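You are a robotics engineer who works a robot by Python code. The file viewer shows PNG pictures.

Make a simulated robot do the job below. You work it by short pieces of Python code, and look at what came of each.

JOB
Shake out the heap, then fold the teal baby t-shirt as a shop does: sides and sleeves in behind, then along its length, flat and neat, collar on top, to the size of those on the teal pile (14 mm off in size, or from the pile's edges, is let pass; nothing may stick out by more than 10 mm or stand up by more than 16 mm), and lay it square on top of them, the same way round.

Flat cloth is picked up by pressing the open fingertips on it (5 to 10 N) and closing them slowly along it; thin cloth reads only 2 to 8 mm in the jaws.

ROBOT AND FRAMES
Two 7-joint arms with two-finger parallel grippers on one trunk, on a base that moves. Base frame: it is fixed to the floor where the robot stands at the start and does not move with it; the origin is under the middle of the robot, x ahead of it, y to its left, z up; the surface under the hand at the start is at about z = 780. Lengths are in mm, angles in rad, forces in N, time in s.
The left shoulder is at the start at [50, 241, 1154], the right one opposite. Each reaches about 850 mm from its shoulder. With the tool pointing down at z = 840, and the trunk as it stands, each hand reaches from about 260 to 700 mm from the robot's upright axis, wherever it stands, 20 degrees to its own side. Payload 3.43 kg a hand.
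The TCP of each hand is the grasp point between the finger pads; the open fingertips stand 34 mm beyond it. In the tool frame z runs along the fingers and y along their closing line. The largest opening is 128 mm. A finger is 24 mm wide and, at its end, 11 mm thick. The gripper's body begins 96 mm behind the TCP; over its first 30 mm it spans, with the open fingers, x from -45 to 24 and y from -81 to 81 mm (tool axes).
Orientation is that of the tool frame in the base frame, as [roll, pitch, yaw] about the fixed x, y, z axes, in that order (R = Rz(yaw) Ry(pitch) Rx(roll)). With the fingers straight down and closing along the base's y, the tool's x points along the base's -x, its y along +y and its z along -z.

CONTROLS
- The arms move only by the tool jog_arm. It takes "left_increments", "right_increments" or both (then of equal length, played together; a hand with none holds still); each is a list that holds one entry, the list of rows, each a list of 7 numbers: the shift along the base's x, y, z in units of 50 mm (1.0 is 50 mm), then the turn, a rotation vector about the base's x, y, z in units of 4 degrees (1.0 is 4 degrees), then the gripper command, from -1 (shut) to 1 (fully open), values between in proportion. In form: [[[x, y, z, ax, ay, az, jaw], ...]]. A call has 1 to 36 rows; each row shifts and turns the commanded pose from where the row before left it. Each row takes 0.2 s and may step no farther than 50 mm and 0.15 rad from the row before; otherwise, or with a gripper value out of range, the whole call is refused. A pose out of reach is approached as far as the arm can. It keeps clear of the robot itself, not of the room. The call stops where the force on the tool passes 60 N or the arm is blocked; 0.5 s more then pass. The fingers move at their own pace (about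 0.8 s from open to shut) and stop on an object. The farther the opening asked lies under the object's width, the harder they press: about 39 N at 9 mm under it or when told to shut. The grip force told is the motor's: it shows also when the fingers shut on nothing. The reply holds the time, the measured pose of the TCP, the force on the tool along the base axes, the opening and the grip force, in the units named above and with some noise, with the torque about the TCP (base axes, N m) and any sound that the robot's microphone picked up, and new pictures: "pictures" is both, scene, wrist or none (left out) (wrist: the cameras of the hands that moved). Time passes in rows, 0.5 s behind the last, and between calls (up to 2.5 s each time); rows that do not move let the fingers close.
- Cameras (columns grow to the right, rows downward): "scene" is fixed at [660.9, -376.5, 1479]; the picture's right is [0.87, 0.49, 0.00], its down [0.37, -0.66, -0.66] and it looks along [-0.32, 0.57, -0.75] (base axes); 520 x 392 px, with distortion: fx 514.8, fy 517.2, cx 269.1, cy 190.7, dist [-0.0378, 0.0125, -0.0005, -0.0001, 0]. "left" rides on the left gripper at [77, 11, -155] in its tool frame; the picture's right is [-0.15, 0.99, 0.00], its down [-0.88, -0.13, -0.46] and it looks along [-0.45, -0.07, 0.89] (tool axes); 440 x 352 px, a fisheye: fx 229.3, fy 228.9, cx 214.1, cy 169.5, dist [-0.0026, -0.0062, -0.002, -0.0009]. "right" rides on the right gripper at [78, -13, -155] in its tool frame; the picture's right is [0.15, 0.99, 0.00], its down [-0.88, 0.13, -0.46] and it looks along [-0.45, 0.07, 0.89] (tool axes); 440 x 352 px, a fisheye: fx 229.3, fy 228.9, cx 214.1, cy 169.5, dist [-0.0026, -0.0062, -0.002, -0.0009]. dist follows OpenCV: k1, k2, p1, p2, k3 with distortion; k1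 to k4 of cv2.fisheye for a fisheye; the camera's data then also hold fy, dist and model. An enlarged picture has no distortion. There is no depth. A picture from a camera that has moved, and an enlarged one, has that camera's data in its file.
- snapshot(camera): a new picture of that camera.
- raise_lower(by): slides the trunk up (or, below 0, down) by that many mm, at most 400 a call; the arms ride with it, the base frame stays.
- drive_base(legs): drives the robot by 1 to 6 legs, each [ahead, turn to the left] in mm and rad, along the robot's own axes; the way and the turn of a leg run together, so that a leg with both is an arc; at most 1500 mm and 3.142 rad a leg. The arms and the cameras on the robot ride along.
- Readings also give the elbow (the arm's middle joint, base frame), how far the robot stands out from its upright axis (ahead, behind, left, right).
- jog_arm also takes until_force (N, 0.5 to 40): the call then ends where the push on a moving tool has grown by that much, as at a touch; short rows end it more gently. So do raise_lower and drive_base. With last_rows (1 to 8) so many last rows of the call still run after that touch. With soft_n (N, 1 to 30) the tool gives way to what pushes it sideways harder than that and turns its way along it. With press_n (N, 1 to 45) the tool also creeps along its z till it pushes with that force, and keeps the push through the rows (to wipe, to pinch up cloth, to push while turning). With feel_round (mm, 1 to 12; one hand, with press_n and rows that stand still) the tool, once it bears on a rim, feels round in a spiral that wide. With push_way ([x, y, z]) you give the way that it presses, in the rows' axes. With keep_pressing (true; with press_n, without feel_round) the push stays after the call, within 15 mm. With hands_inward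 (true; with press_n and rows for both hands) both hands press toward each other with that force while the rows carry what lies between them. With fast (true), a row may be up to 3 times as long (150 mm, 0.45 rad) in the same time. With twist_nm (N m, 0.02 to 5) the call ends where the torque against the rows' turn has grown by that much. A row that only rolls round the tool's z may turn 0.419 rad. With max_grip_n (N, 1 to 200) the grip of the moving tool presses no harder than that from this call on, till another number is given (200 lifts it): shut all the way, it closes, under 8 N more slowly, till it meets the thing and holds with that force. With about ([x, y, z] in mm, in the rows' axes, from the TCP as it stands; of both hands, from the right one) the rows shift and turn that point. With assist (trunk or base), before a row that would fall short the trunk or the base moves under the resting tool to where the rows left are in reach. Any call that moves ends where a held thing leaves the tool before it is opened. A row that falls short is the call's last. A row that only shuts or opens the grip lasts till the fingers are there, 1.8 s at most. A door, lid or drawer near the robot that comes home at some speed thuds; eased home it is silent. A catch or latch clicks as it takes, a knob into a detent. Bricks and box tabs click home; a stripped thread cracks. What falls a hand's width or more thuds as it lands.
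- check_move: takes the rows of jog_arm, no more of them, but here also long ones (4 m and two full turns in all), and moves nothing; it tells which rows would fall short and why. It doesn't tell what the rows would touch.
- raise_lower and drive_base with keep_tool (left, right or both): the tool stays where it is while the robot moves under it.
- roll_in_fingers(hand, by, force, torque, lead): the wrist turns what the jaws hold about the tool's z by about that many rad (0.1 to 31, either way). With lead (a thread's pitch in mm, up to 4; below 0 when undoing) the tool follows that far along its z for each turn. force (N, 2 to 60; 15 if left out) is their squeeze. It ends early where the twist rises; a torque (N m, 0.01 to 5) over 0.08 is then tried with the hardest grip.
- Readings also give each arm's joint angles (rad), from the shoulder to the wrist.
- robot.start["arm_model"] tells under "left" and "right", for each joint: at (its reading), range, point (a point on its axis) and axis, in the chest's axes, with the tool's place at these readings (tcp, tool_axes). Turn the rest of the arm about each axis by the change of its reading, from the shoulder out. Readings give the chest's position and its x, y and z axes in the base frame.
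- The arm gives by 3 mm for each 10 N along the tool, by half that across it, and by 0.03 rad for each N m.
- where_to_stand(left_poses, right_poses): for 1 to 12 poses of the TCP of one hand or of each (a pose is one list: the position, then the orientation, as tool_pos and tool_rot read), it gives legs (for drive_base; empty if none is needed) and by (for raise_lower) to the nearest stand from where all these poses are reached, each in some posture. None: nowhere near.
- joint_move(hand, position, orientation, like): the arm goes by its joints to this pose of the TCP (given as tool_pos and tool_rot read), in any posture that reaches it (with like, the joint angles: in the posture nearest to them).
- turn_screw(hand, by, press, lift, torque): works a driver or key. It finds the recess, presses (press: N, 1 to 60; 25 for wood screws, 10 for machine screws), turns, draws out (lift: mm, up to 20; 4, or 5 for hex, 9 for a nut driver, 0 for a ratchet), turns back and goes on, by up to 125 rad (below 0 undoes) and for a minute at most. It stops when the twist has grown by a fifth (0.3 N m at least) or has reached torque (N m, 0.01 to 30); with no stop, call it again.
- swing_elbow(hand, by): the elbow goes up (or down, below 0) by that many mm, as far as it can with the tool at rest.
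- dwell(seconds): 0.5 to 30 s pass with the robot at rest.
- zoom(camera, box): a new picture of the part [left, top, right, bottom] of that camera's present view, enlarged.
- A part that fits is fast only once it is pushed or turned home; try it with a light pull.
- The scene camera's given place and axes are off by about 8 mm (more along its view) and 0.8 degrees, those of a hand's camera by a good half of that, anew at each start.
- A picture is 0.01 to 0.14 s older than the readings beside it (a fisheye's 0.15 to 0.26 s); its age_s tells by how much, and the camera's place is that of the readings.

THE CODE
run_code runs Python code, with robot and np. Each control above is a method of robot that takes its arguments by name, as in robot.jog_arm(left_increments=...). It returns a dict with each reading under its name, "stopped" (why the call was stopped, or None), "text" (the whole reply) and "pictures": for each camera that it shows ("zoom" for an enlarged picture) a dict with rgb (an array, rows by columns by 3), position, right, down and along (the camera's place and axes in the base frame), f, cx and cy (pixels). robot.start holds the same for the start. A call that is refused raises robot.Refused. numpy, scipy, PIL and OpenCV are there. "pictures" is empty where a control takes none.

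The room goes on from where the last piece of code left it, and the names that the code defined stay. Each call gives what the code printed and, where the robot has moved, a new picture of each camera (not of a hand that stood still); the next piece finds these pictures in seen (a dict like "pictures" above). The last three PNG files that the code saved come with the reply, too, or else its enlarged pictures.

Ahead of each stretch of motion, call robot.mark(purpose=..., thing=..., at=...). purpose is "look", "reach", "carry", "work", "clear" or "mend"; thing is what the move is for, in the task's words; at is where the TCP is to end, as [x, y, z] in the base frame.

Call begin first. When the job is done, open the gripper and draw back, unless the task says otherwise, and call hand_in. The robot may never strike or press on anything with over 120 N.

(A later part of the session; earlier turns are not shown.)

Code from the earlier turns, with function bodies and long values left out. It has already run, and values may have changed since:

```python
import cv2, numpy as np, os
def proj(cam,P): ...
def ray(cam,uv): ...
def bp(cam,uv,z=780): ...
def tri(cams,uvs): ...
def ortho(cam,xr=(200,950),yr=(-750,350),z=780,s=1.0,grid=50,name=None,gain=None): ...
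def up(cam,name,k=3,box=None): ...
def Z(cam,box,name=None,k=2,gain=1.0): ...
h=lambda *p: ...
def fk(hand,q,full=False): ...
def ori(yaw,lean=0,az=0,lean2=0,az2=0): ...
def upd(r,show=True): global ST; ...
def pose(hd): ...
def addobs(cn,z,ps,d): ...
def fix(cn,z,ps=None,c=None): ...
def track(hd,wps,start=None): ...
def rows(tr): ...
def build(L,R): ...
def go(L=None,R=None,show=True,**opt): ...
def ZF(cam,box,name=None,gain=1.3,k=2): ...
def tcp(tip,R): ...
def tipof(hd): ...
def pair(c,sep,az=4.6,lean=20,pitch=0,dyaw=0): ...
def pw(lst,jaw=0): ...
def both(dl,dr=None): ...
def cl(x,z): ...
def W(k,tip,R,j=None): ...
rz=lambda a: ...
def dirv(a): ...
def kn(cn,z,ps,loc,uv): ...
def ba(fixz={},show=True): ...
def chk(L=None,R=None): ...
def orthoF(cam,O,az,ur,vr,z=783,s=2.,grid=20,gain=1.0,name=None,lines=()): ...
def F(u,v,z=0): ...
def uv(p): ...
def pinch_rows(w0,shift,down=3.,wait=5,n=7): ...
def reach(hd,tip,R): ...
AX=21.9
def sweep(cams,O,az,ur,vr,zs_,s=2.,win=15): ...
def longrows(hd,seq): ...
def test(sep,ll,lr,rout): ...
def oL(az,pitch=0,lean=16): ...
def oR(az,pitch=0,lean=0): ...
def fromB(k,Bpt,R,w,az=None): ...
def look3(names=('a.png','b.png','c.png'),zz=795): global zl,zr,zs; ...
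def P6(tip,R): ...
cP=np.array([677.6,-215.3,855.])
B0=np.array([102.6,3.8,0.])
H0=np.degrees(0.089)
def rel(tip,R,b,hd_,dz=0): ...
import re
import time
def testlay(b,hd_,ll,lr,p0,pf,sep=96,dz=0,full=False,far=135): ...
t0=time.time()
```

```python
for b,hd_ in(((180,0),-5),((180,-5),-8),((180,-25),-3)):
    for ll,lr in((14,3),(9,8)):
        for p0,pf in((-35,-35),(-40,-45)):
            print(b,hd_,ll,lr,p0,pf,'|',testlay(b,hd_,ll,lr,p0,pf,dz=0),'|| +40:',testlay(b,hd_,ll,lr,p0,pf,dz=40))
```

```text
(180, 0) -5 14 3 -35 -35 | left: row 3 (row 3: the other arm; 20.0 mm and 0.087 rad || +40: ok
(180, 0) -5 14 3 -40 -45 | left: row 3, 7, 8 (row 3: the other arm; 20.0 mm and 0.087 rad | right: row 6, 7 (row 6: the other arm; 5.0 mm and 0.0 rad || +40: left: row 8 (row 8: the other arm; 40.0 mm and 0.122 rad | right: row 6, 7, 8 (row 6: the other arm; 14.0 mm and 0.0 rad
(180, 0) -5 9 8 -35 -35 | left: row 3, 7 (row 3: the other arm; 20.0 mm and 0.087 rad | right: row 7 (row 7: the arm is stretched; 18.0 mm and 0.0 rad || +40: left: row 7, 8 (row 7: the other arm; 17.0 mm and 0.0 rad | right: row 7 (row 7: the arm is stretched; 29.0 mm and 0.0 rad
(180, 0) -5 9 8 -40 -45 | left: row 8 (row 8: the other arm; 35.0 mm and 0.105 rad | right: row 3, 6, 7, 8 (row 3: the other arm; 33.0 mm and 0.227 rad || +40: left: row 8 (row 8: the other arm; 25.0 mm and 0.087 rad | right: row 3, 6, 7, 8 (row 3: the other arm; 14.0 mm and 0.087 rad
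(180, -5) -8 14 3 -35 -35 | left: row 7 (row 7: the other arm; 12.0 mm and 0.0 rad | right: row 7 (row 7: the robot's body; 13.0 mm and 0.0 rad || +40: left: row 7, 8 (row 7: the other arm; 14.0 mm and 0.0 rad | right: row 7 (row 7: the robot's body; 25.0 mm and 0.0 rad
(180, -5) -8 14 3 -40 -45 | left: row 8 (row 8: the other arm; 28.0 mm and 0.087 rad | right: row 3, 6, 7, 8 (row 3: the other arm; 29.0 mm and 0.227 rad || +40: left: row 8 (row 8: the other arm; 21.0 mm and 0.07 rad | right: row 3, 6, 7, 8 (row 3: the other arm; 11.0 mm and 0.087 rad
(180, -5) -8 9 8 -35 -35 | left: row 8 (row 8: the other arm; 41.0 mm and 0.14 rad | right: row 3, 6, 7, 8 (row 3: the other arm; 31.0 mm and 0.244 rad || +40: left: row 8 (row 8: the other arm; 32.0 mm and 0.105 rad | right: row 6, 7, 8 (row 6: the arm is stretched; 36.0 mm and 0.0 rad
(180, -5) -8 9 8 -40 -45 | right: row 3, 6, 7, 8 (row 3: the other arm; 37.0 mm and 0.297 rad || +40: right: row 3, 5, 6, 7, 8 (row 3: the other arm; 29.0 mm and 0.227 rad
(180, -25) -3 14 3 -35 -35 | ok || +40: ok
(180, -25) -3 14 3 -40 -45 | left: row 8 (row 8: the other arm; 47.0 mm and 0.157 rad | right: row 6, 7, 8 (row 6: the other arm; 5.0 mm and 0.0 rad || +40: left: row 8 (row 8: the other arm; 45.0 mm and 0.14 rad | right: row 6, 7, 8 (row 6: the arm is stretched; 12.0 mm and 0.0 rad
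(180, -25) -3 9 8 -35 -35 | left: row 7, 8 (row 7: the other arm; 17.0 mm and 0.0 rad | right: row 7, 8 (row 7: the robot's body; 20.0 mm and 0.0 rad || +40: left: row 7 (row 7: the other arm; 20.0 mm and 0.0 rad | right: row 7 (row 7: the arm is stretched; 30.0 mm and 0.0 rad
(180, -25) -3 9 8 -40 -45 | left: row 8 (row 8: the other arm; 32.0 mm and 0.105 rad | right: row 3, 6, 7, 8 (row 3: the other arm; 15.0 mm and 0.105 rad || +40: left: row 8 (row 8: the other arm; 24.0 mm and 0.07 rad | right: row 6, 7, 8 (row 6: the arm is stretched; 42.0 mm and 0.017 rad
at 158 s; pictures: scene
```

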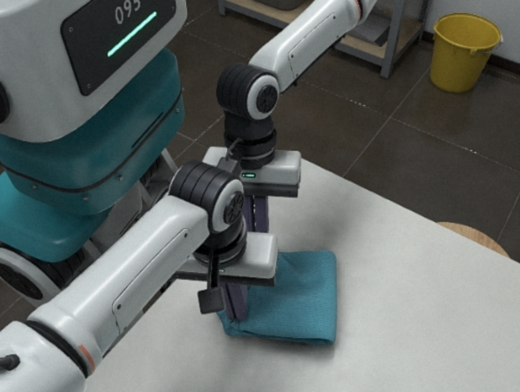

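```python
RL=oL(AX,-4,11); RR=oR(AX,-2,6)
L=[fromB(5,F(60.5,37.5,792),RL,4)[:3]+(0,), fromB(6,F(60.5,37.5,792),RL,4), fromB(12,F(60.5,37.5,792),RL,54)]
R=[fromB(5,F(45.5,-59.2,803),RR,2.4)[:3]+(0,), fromB(6,F(45.5,-59.2,803),RR,2.4), fromB(9,F(46.5,-59.2,806),RR,26), fromB(12,F(54,-59.2,807),RR,50)]
L.append((14,None,None,54)); R.append((14,None,None,50))
if chk(L,R):
    robot.mark(purpose='work',thing='teal t-shirt hem: set it down behind the collar and open for the next grip',at=[float(x) for x in L[2][1]])
    r=go(L,R); print(r.get('left_mean force'),r.get('right_mean force'))
    look3()
```

```text
left_increments 14 max step 7.8 max turn 0.045
right_increments 14 max step 5.0 max turn 0.034
every row is in reach
t 161.1 stopped: None
  left [404.1  -5.8 827.7] [176.1 -10.8 -67. ] F [-2.0, 1.1, 6.6] w 53.9 g 0.3 q [1.433, 0.264, -1.775, 2.039, -1.843, 1.222, 0.552]
  right [ 438.4 -106.2  841.4] [178.5   5.8 -68.5] F [2.9, 2.3, -3.2] w 49.9 g 0.1 q [1.438, 0.808, -1.717, 2.215, -1.723, 1.353, 2.7]
[-1.99, 0.93, 6.53] [3.06, 2.33, -3.26]
[ 33.5  37.3 794.4] [ 29.2 -58.8 807.6] [  35.1   -2.9 1000.6] [  44.9 -152.6  982.7]
at 161 s; pictures: scene, right, left, a.png, b.png, c.png
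```

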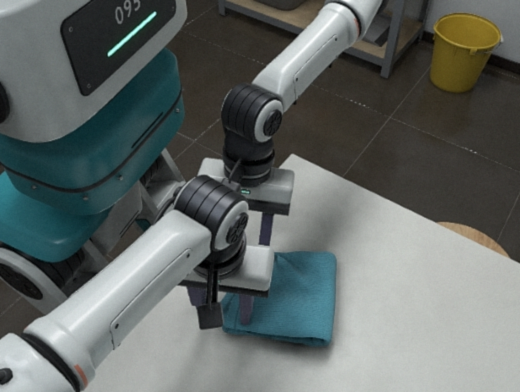

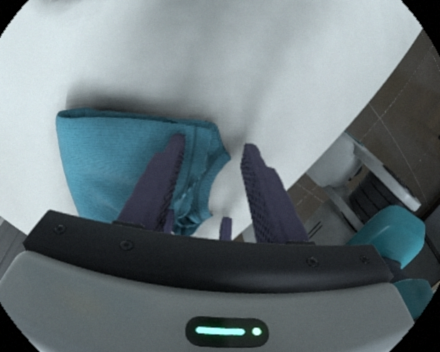

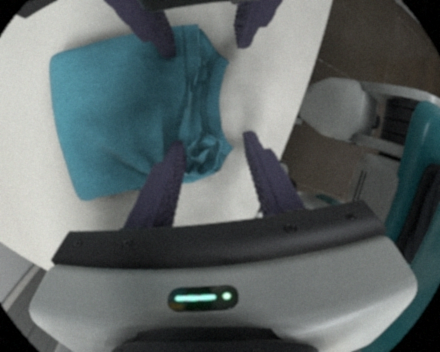

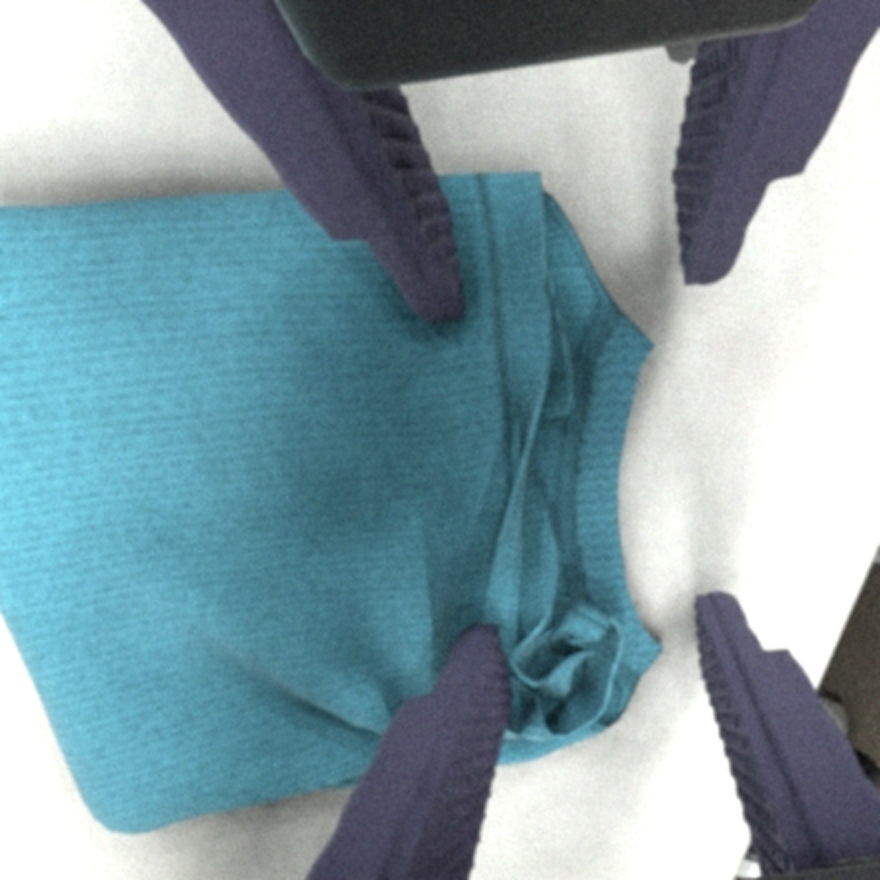

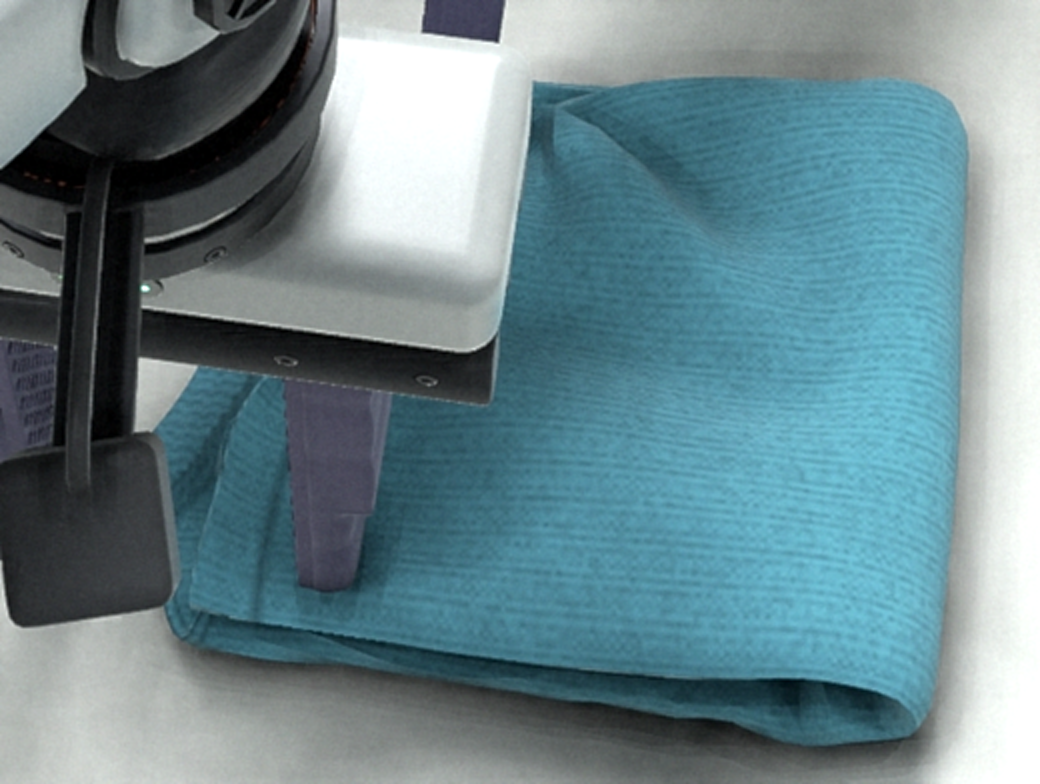

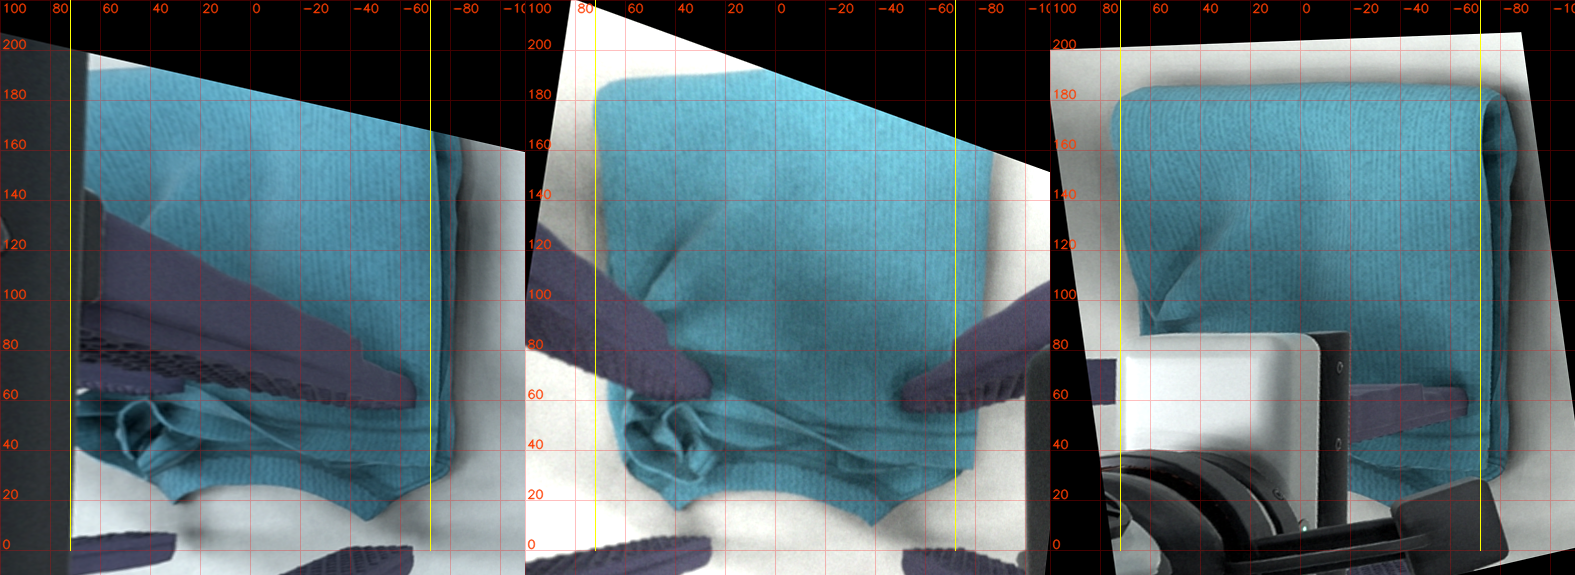

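```python
z1=ZF('left',[165,110,255,195],'a.png',1.7)
z2=ZF('right',[150,165,250,245],'b.png',1.5)
z3=ZF('left',[40,10,270,210],'c.png',1.5)
```

```text
at 161 s; pictures: a.png, b.png, c.png
```

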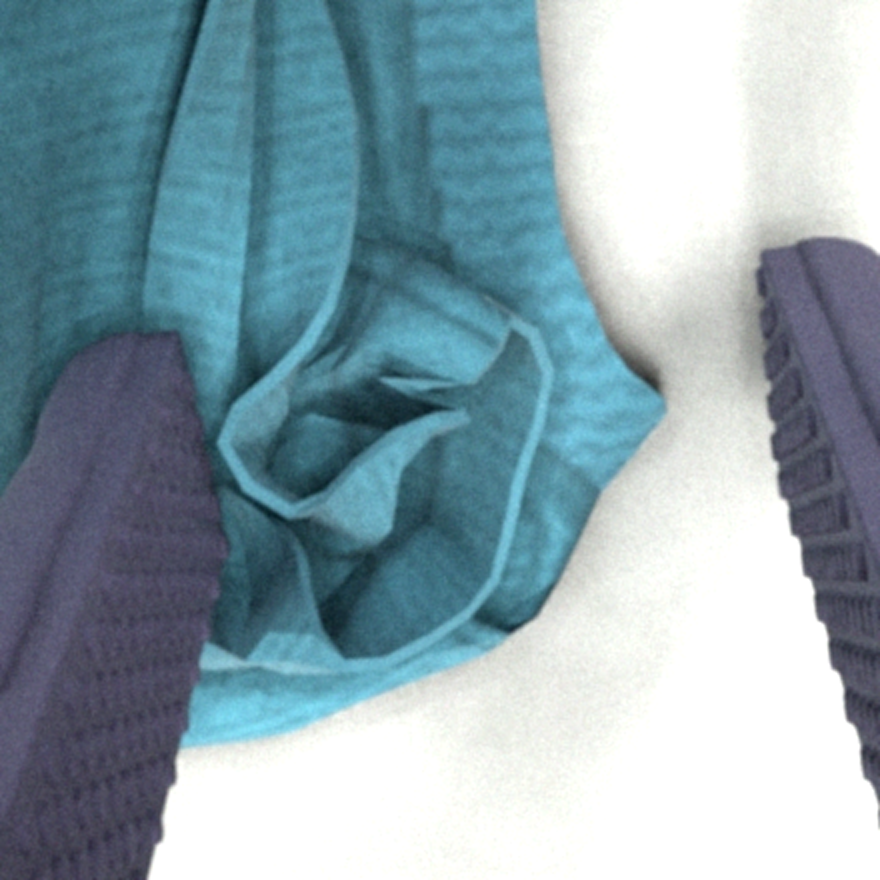

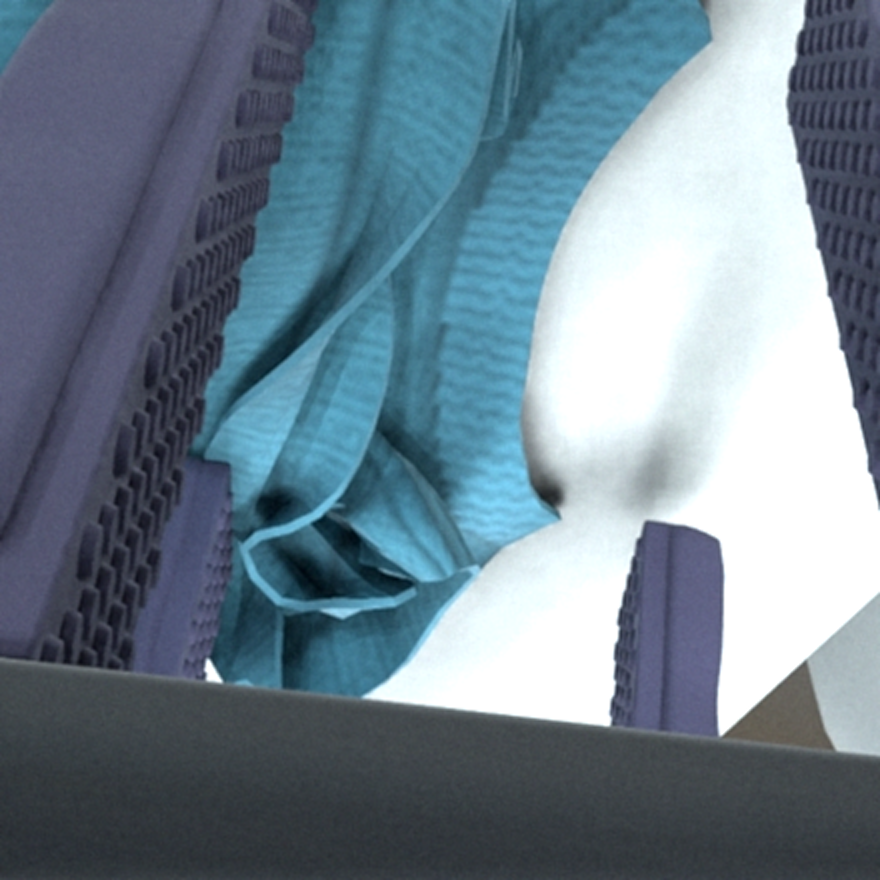

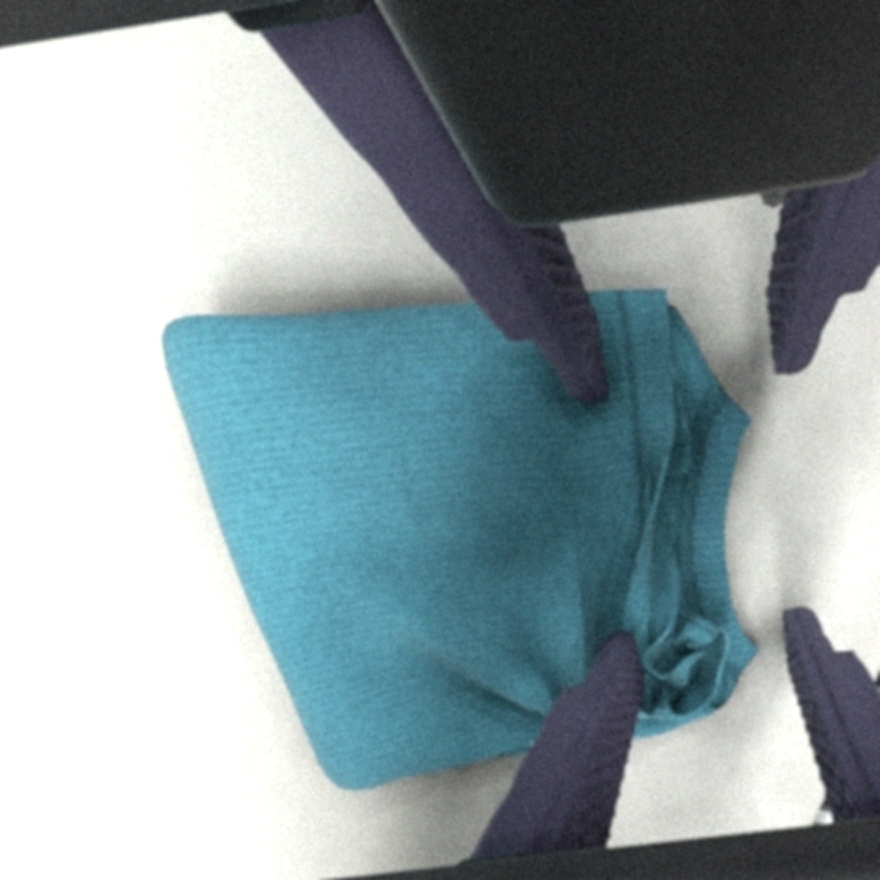

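```python
RL=oL(AX,8,11); RR=oR(AX,8,6)
L=[fromB(5,F(60.5,37.5,790.8),RL,54),(8,None,None,54)]
R=[fromB(5,F(54,-59.2,789.8),RR,50),(8,None,None,50)]
if chk(L,R):
    robot.mark(purpose='reach',thing='teal t-shirt: shoulders and hem together, at the collar end',at=[float(x) for x in R[0][1]])
    r=go(L,R); print(r.get('left_mean force'),r.get('right_mean force'),r['left_moment'],r['right_moment'])
    print(uv(tipof('left')),uv(tipof('right')))
    z1=ZF('left',[130,10,290,190],'a.png',1.6); z2=ZF('right',[150,100,290,240],'b.png',1.4)
```

```text
left_increments 8 max step 3.0 max turn 0.061
right_increments 8 max step 6.6 max turn 0.049
every row is in reach
t 163.0 stopped: None
  left [398.1  -7.5 820.3] [-172.   -11.1  -69.8] F [-4.2, 0.7, 6.2] w 53.7 g 0.1 q [1.463, 0.155, -1.868, 2.122, -2.07, 1.314, 0.771]
  right [ 433.6 -108.9  820.5] [-172.     5.9  -67.2] F [2.7, 3.1, -1.7] w 49.9 g 0.0 q [1.386, 0.876, -1.796, 2.34, -2.012, 1.251, 2.801]
[-4.42, 0.55, 6.01] [2.67, 3.06, -1.14] [0.29, -0.44, 0.77] [-0.67, -0.29, 0.14]
[ 34.   37.7 787.3] [ 29.3 -59.4 787. ]
at 163 s; pictures: scene, right, left, a.png, b.png
```

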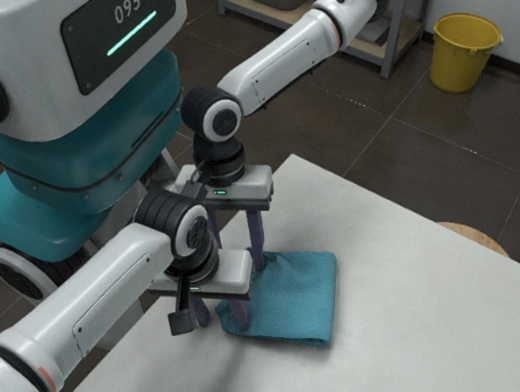

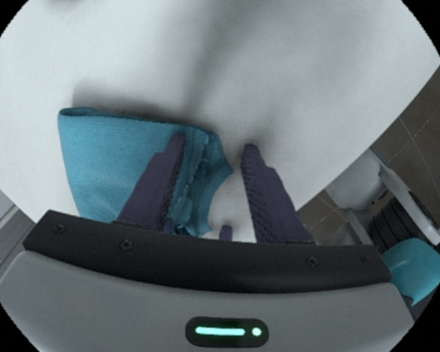

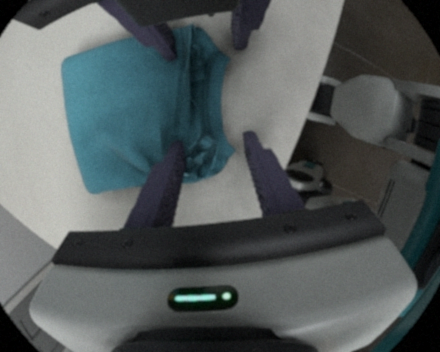

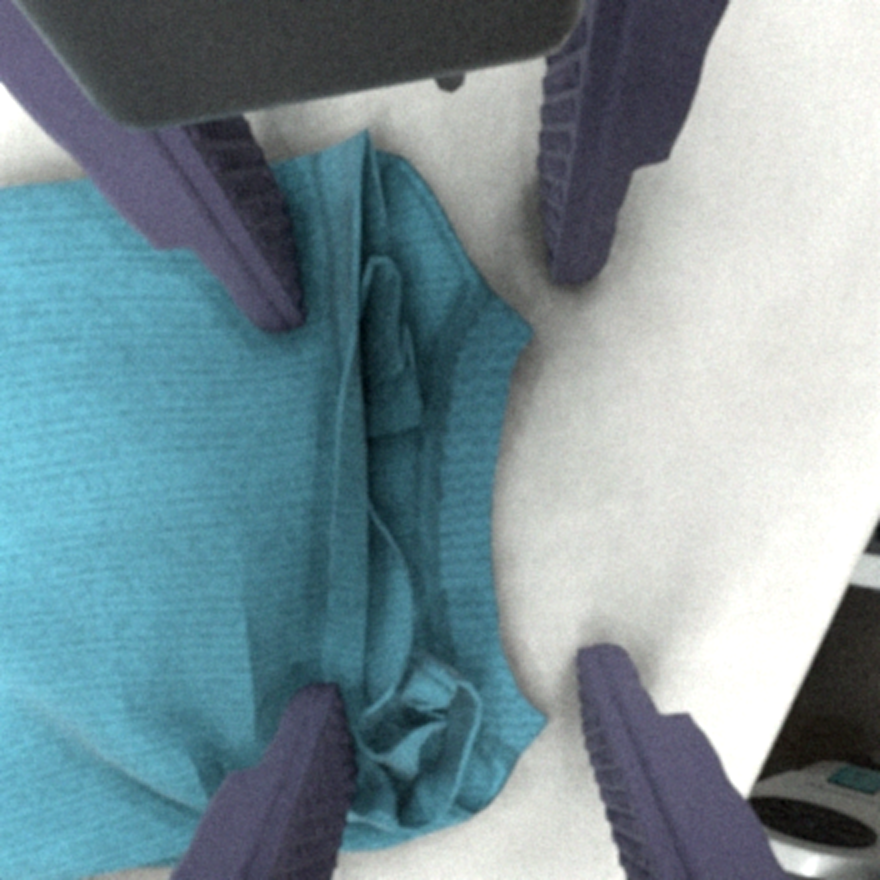

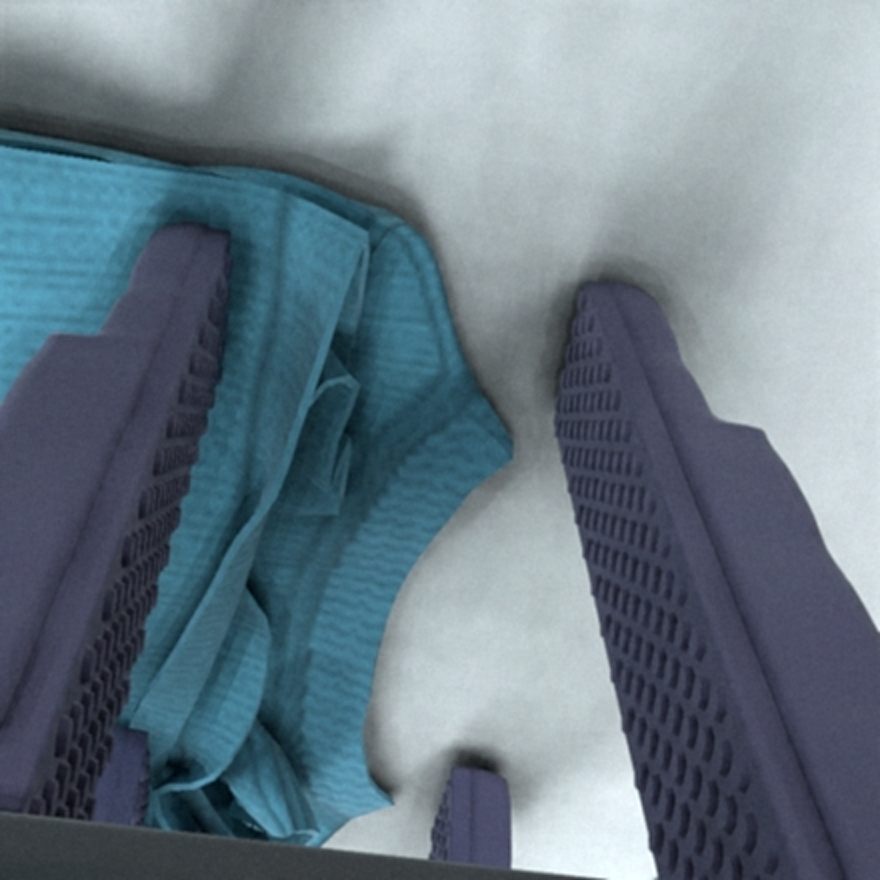

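```python
def closing(w0,Bp,ofun,lean,n=10,wend=9.):
    out=[]
    ws=np.linspace(w0,wend,n+1)
    R_=ofun(AX,8,lean); out.append(fromB(2,Bp,R_,w0))
    for i in range(1,n+2):
        wa=ws[i-1]; wg=ws[i] if i<=n else 0.
        th=float(np.interp(wa,[9,20,36,54],[14,14,10.5,8]))
        R_=ofun(AX,th,lean); out.append(fromB(2+i,Bp,R_,wa)[:3]+(float(wg),))
    out.append((n+7,None,None,0.))
    return out
L=closing(54,F(60.5,37.5,789.2),oL,11); R=closing(50,F(54,-59.2,787.8),oR,6)
if chk(L,R):
    robot.mark(purpose='reach',thing='teal t-shirt: pinch shoulders and hem together',at=[float(x) for x in R[-2][1]])
    r=go(L,R); print(r.get('left_mean force'),r.get('right_mean force'))
    print(uv(tipof('left')),uv(tipof('right')))
    z1=ZF('left',[130,10,290,190],'a.png',1.6); z2=ZF('right',[150,100,290,240],'b.png',1.4); z3=ZF('scene',[200,240,345,352],'c.png',1.4)
```

```text
left_increments 17 max step 2.3 max turn 0.017
right_increments 17 max step 2.1 max turn 0.016
every row is in reach
t 166.5 stopped: None
  left [414.8  -1.3 821.4] [-165.8  -10.8  -70.7] F [-6.1, -0.2, 6.7] w 5.1 g 39.0 q [1.484, 0.131, -1.897, 2.122, -2.143, 1.367, 0.808]
  right [ 448.8 -102.2  820.8] [-166.1    5.9  -66.6] F [-0.3, 0.5, 2.0] w 3.3 g 38.8 q [1.358, 0.888, -1.792, 2.358, -2.143, 1.222, 2.831]
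[-6.32, 0.01, 6.5] [-0.41, 0.51, 2.0]
[ 55.4  37.3 789. ] [ 49.3 -58.8 788. ]
at 167 s; pictures: scene, right, left, a.png, b.png, c.png
```

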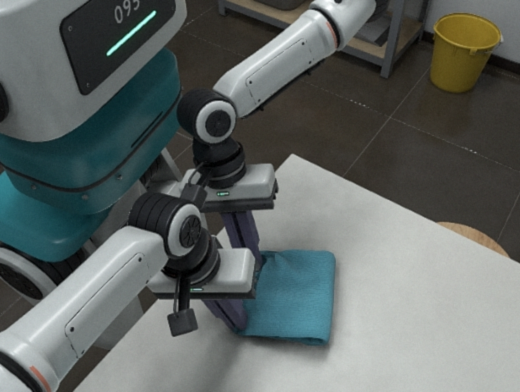

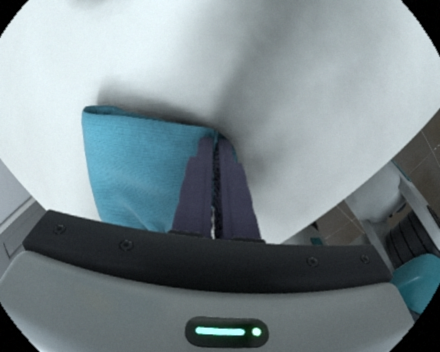

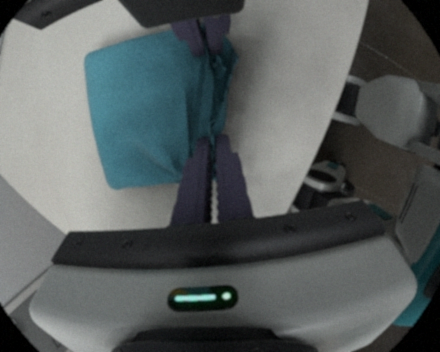

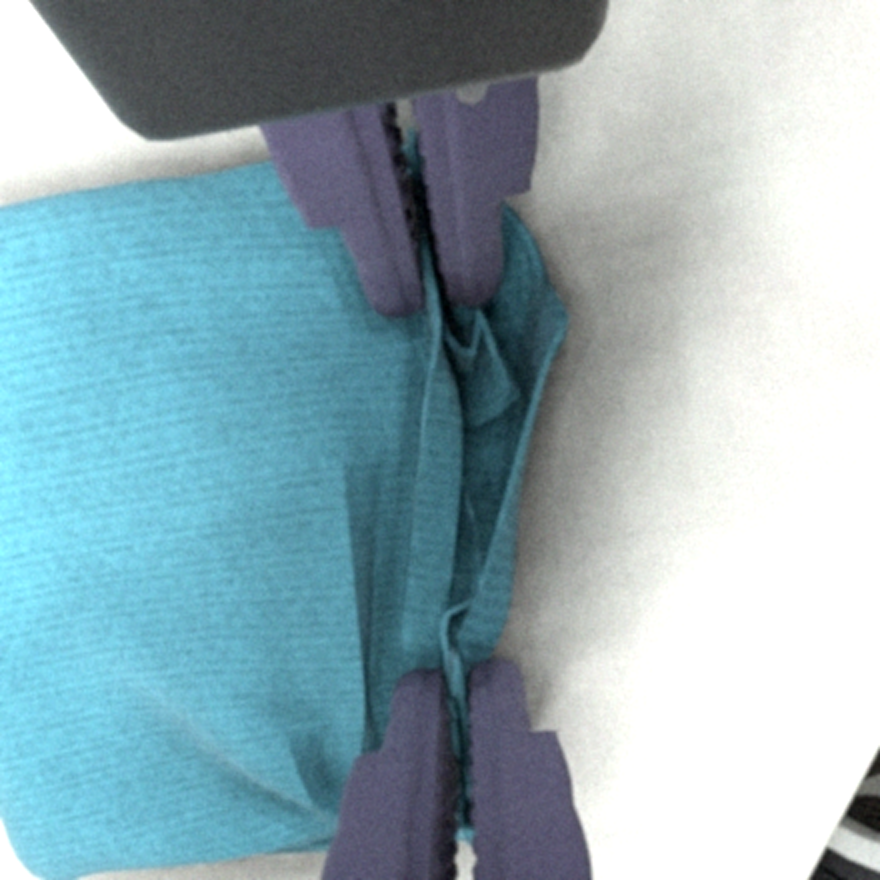

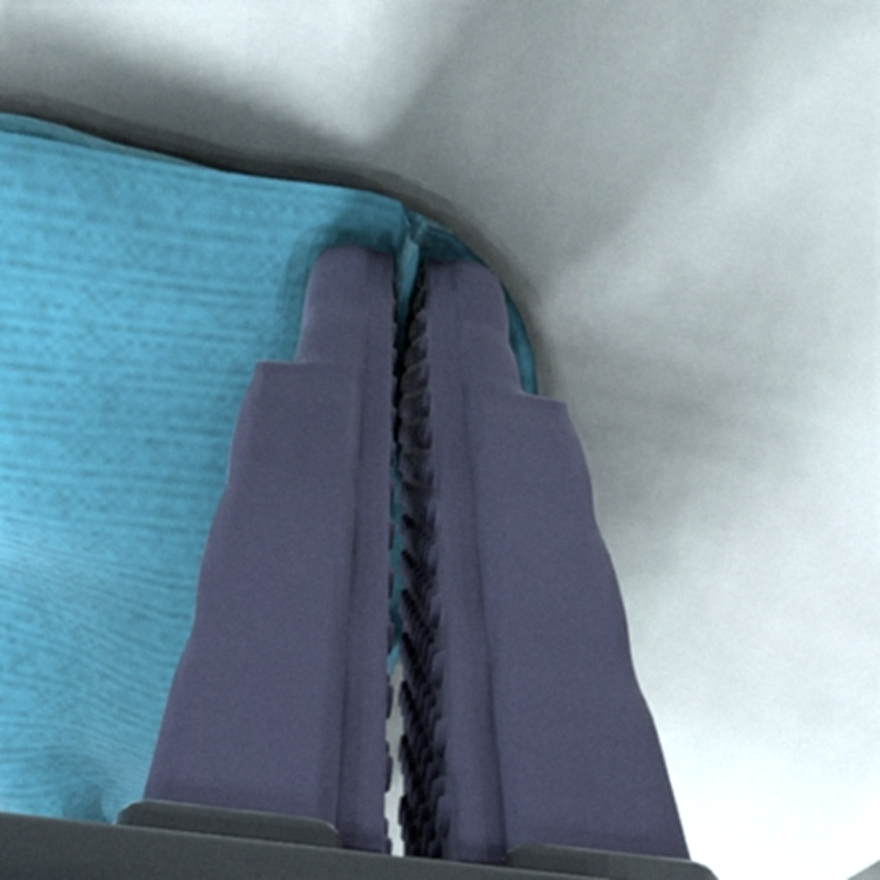

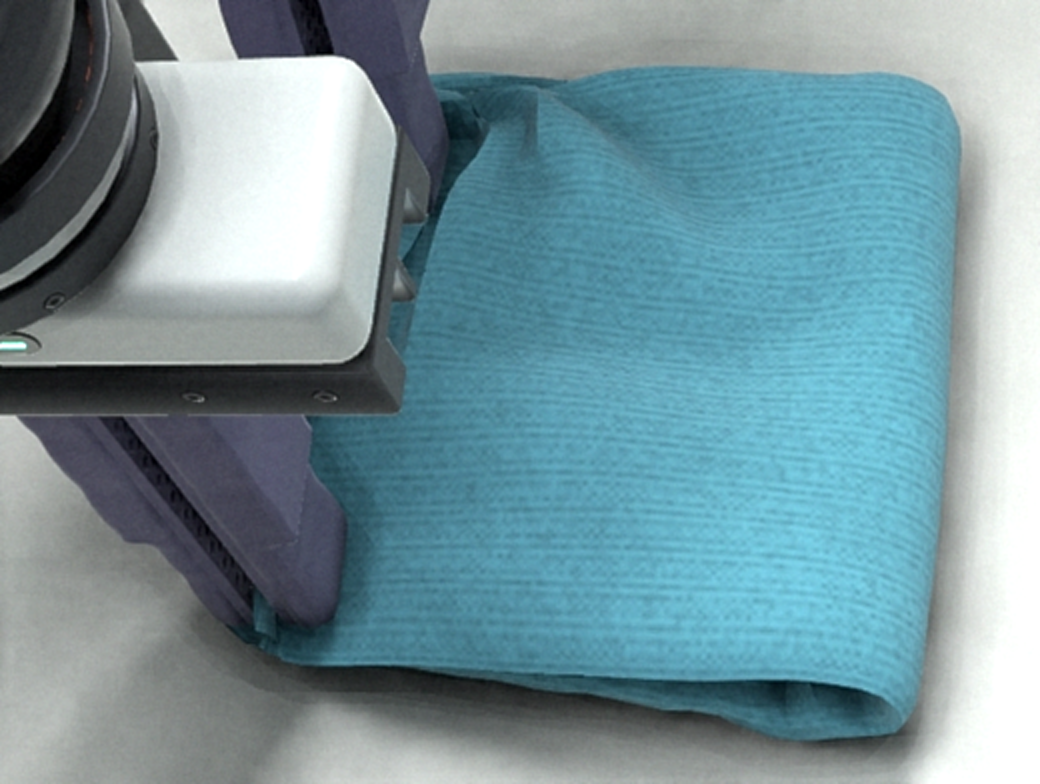

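```python
RL=oL(AX,12,14); RR=oR(AX,0,3)
Bp=F(52.5,-58.8,789.5)
L=[W(3,F(55.4,37.3,791),oL(AX,14,11),0),W(9,F(55,33.5,810),RL,0),(12,None,None,0)]
R=[fromB(2,Bp,oR(AX,8,5),6)[:3]+(12,),fromB(4,Bp,oR(AX,1,4),16)[:3]+(23,),fromB(8,Bp,RR,44)[:3]+(50,),fromB(9,Bp,RR,50),(12,None,None,50)]
if chk(L,R):
    robot.mark(purpose='mend',thing='teal t-shirt: right shoulder missed the pinch, open to take it again',at=[float(x) for x in R[-2][1]])
    r=go(L,R); print(r.get('left_mean force'),r.get('right_mean force'))
    print(uv(tipof('left')),uv(tipof('right')))
    z1=ZF('left',[130,10,290,190],'a.png',1.6); z2=ZF('right',[150,100,290,240],'b.png',1.4); z3=ZF('scene',[200,240,345,352],'c.png',1.4)
```

```text
left_increments 12 max step 4.4 max turn 0.015
right_increments 12 max step 4.2 max turn 0.073
every row is in reach
t 169.0 stopped: None
  left [417.3  -2.6 840.6] [-167.8  -13.3  -71.2] F [-3.9, 2.1, 2.1] w 5.1 g 38.5 q [1.504, 0.185, -1.85, 2.157, -2.108, 1.332, 0.768]
  right [ 435.8 -105.7  822.7] [-179.7    2.8  -68. ] F [3.4, 2.1, -1.1] w 50.6 g 0.6 q [1.419, 0.768, -1.777, 2.229, -1.838, 1.347, 2.77]
[-3.8, 2.06, 2.25] [3.42, 2.12, -1.08]
[ 55.9  33.7 808.3] [ 28.  -59.1 788.7]
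at 169 s; pictures: scene, right, left, a.png, b.png, c.png
```

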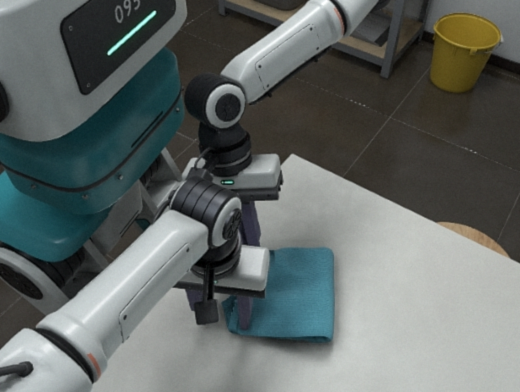

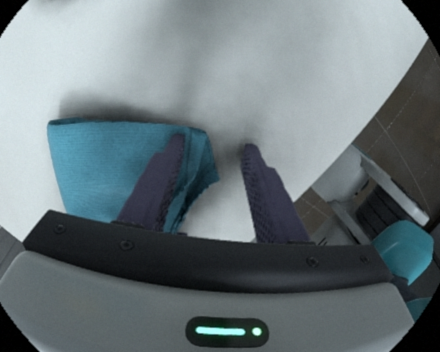

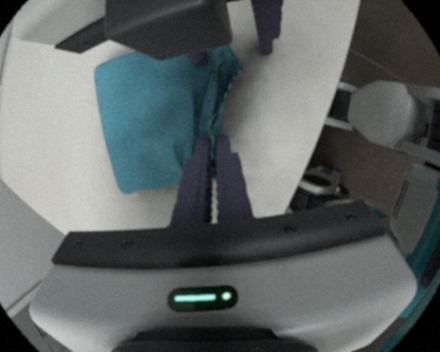

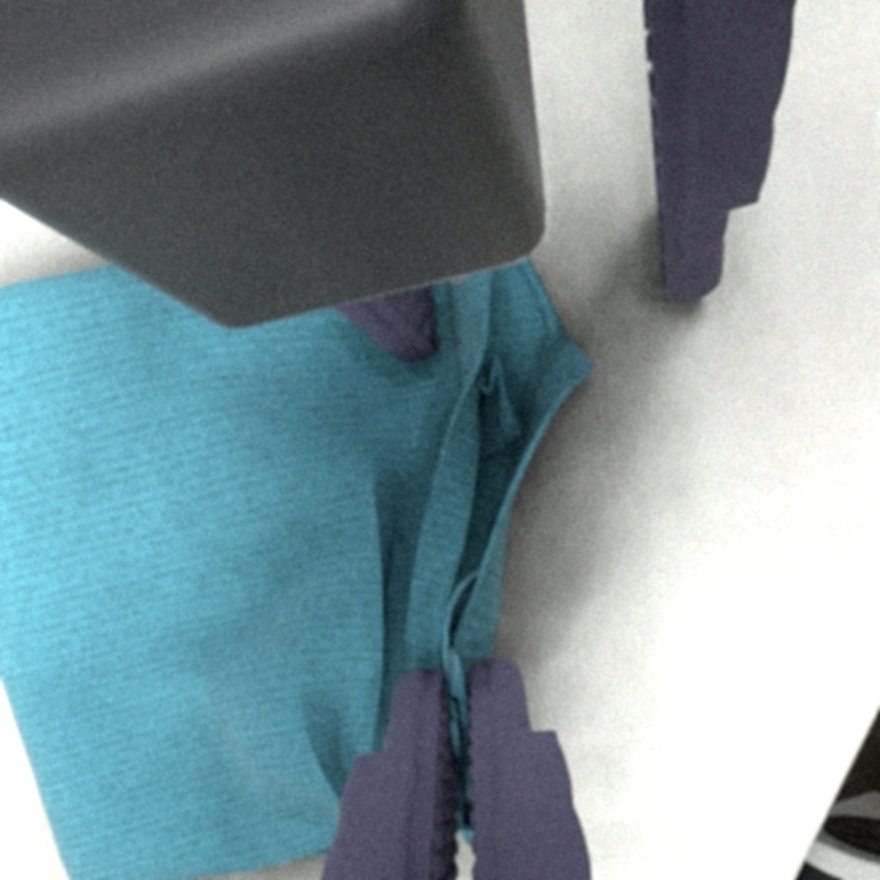

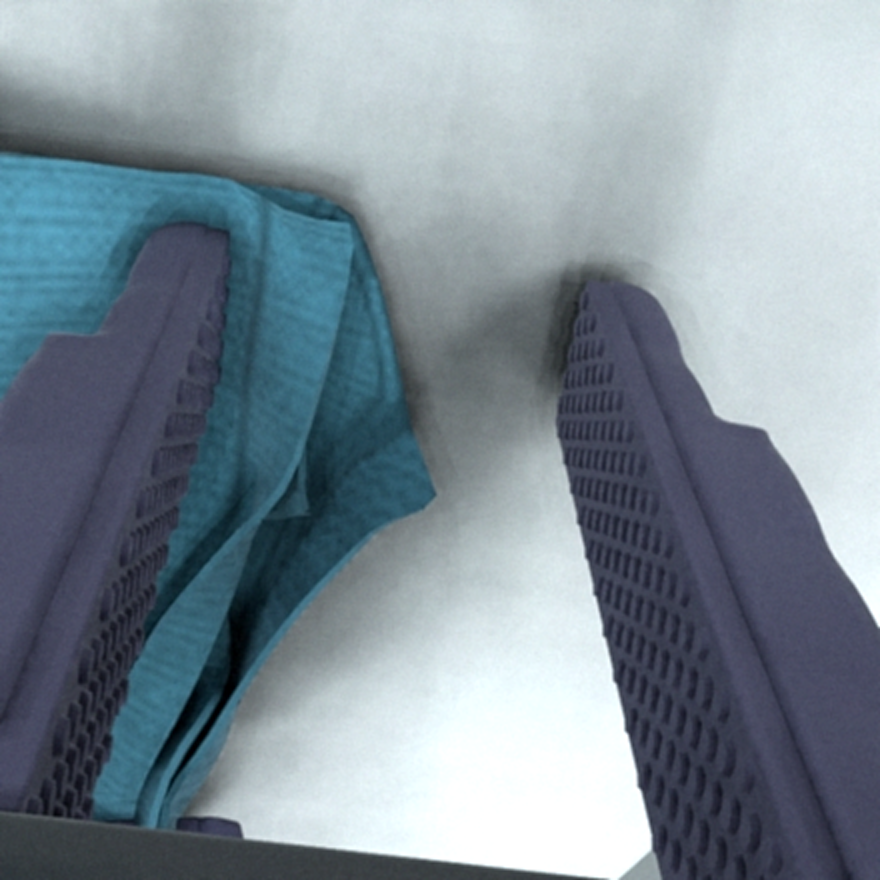

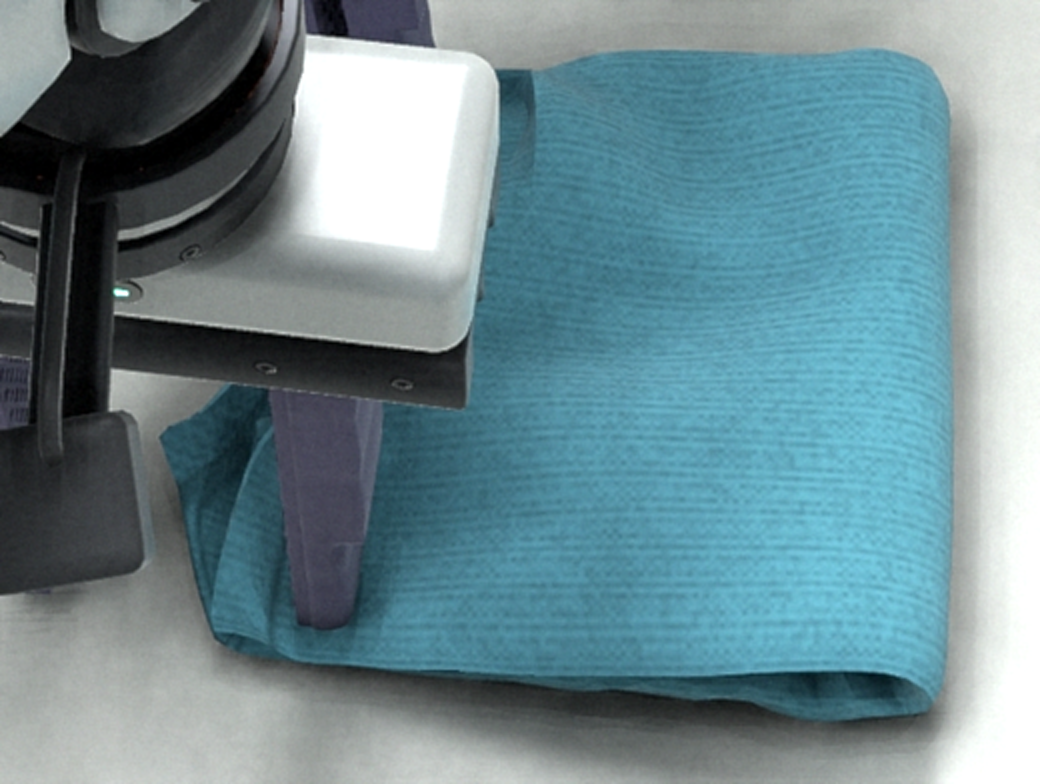

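```python
def T(*a):
    cams=[x[0] for x in a]; pts=[h(*x[1]) for x in a]; r=tri(cams,pts); p=r[0] if isinstance(r,tuple) else r
    return np.round(uv(p),1), (np.round(r[1],1) if isinstance(r,tuple) else None)
print('collar tip',T((z1,(592,367)),(z2,(435,493)),(z3,(160,437))))
print('collar/shoulder',T((z1,(565,332)),(z2,(413,428))))
print('shoulder corner',T((z2,(350,212)),(z3,(218,640))))
print('hem flap corner',T((z1,(520,437)),(z2,(308,516))))
def camgap(pl,Rl,pr,Rr):
    c=pl+Rl@np.array([77,11,-155.]); return np.round(Rr.T@(c-pr),1)
print('left cam in right tool frame',camgap(*pose('left'),*pose('right')))
for sep,ll,lr,dz in((96,14,3,2),(96,11,6,0),(110,10,3,0),(90,14,3,0)):
    a=oL(AX,0,ll);b=oR(AX,0,lr); print(sep,ll,lr,camgap(tcp(F(0,sep,800+dz),a),a,tcp(F(0,0,800),b),b))
```

```text
collar tip (array([ 19.1, -37.4, 796. ]), array([0.4, 0.6, 0.3]))
collar/shoulder (array([ 24.2, -46.1, 793.2]), array([0.2, 0.2]))
shoulder corner (array([ 38. , -74.6, 782.1]), array([0.3, 0.3]))
hem flap corner (array([ 37.7, -26.6, 791.1]), array([0.6, 0.6]))
left cam in right tool frame [ -73.2   23.2 -177.6]
96 14 3 [ -77.6   11.  -166.2]
96 11 6 [ -77.1   11.  -159.2]
110 10 3 [ -77.3   11.  -161.7]
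90 14 3 [ -71.5   11.  -164.5]
at 169 s; pictures: none, as the robot has not moved
```

```python
Bp=F(56.5,-54,787.8); n=9; ws=np.linspace(46,8,n+1)
R=[fromB(3,F(54.5,-57.5,801),oR(AX,6,4),48),fromB(5,F(56.5,-54,799),oR(AX,9,4),46),fromB(8,Bp,oR(AX,9,4),46)]
for i in range(1,n+2):
    wa=ws[i-1]; wg=ws[i] if i<=n else 0.
    th=float(np.interp(wa,[8,20,30,46],[14,14,12,9]))
    R.append(fromB(8+i,Bp,oR(AX,th,4),wa)[:3]+(float(wg),))
R.append((n+13,None,None,0.))
L=[W(4,F(56,35,809),oL(AX,12,16),0),(n+13,None,None,0)]
a=track('left',L); b=track('right',R)
print([camgap(a[0][i],a[1][i].as_matrix(),b[0][i],b[1][i].as_matrix()) for i in range(0,n+13,2)])
if chk(L,R):
    robot.mark(purpose='mend',thing='teal t-shirt: pinch right shoulder and hem together',at=[float(x) for x in R[-2][1]])
    r=go(L,R); print(r.get('left_mean force'),r.get('right_mean force'))
    print(uv(tipof('left')),uv(tipof('right')))
    z1=ZF('left',[130,10,290,190],'a.png',1.6); z2=ZF('right',[150,100,290,240],'b.png',1.4); z3=ZF('scene',[200,240,345,352],'c.png',1.4)
```

```text
[array([ -73.2,   23.2, -177.6]), array([ -79.5,   12.3, -171.1]), array([ -83.3,    0.6, -170.4]), array([ -82. ,   -3.1, -176.7]), array([ -82.5,   -4.2, -183.8]), array([ -82.5,   -5.2, -184.1]), array([ -82.5,   -7.1, -184.4]), array([ -82.5,   -9.4, -184.6]), array([ -82.5,   -9. , -184.6]), array([ -82.5,   -4.7, -184.6]), array([ -82.5,   -4.7, -184.6])]
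left_increments 22 max step 0.9 max turn 0.014
right_increments 22 max step 4.9 max turn 0.042
every row is in reach
t 173.7 stopped: None
  left [416.3  -0.9 841.6] [-167.3  -15.5  -71.4] F [-3.0, 0.6, 1.4] w 5.1 g 39.1 q [1.499, 0.215, -1.857, 2.194, -2.161, 1.316, 0.791]
  right [448.4 -95.6 820.2] [-166.2    4.3  -67.3] F [-0.6, -0.1, 0.3] w 8.8 g 5.2 q [1.379, 0.833, -1.813, 2.351, -2.155, 1.257, 2.894]
[-3.01, 0.61, 1.39] [-0.51, -0.01, 0.38]
[ 55.8  34.4 809.6] [ 51.4 -53.6 787.3]
at 174 s; pictures: scene, right, a.png, b.png, c.png
```

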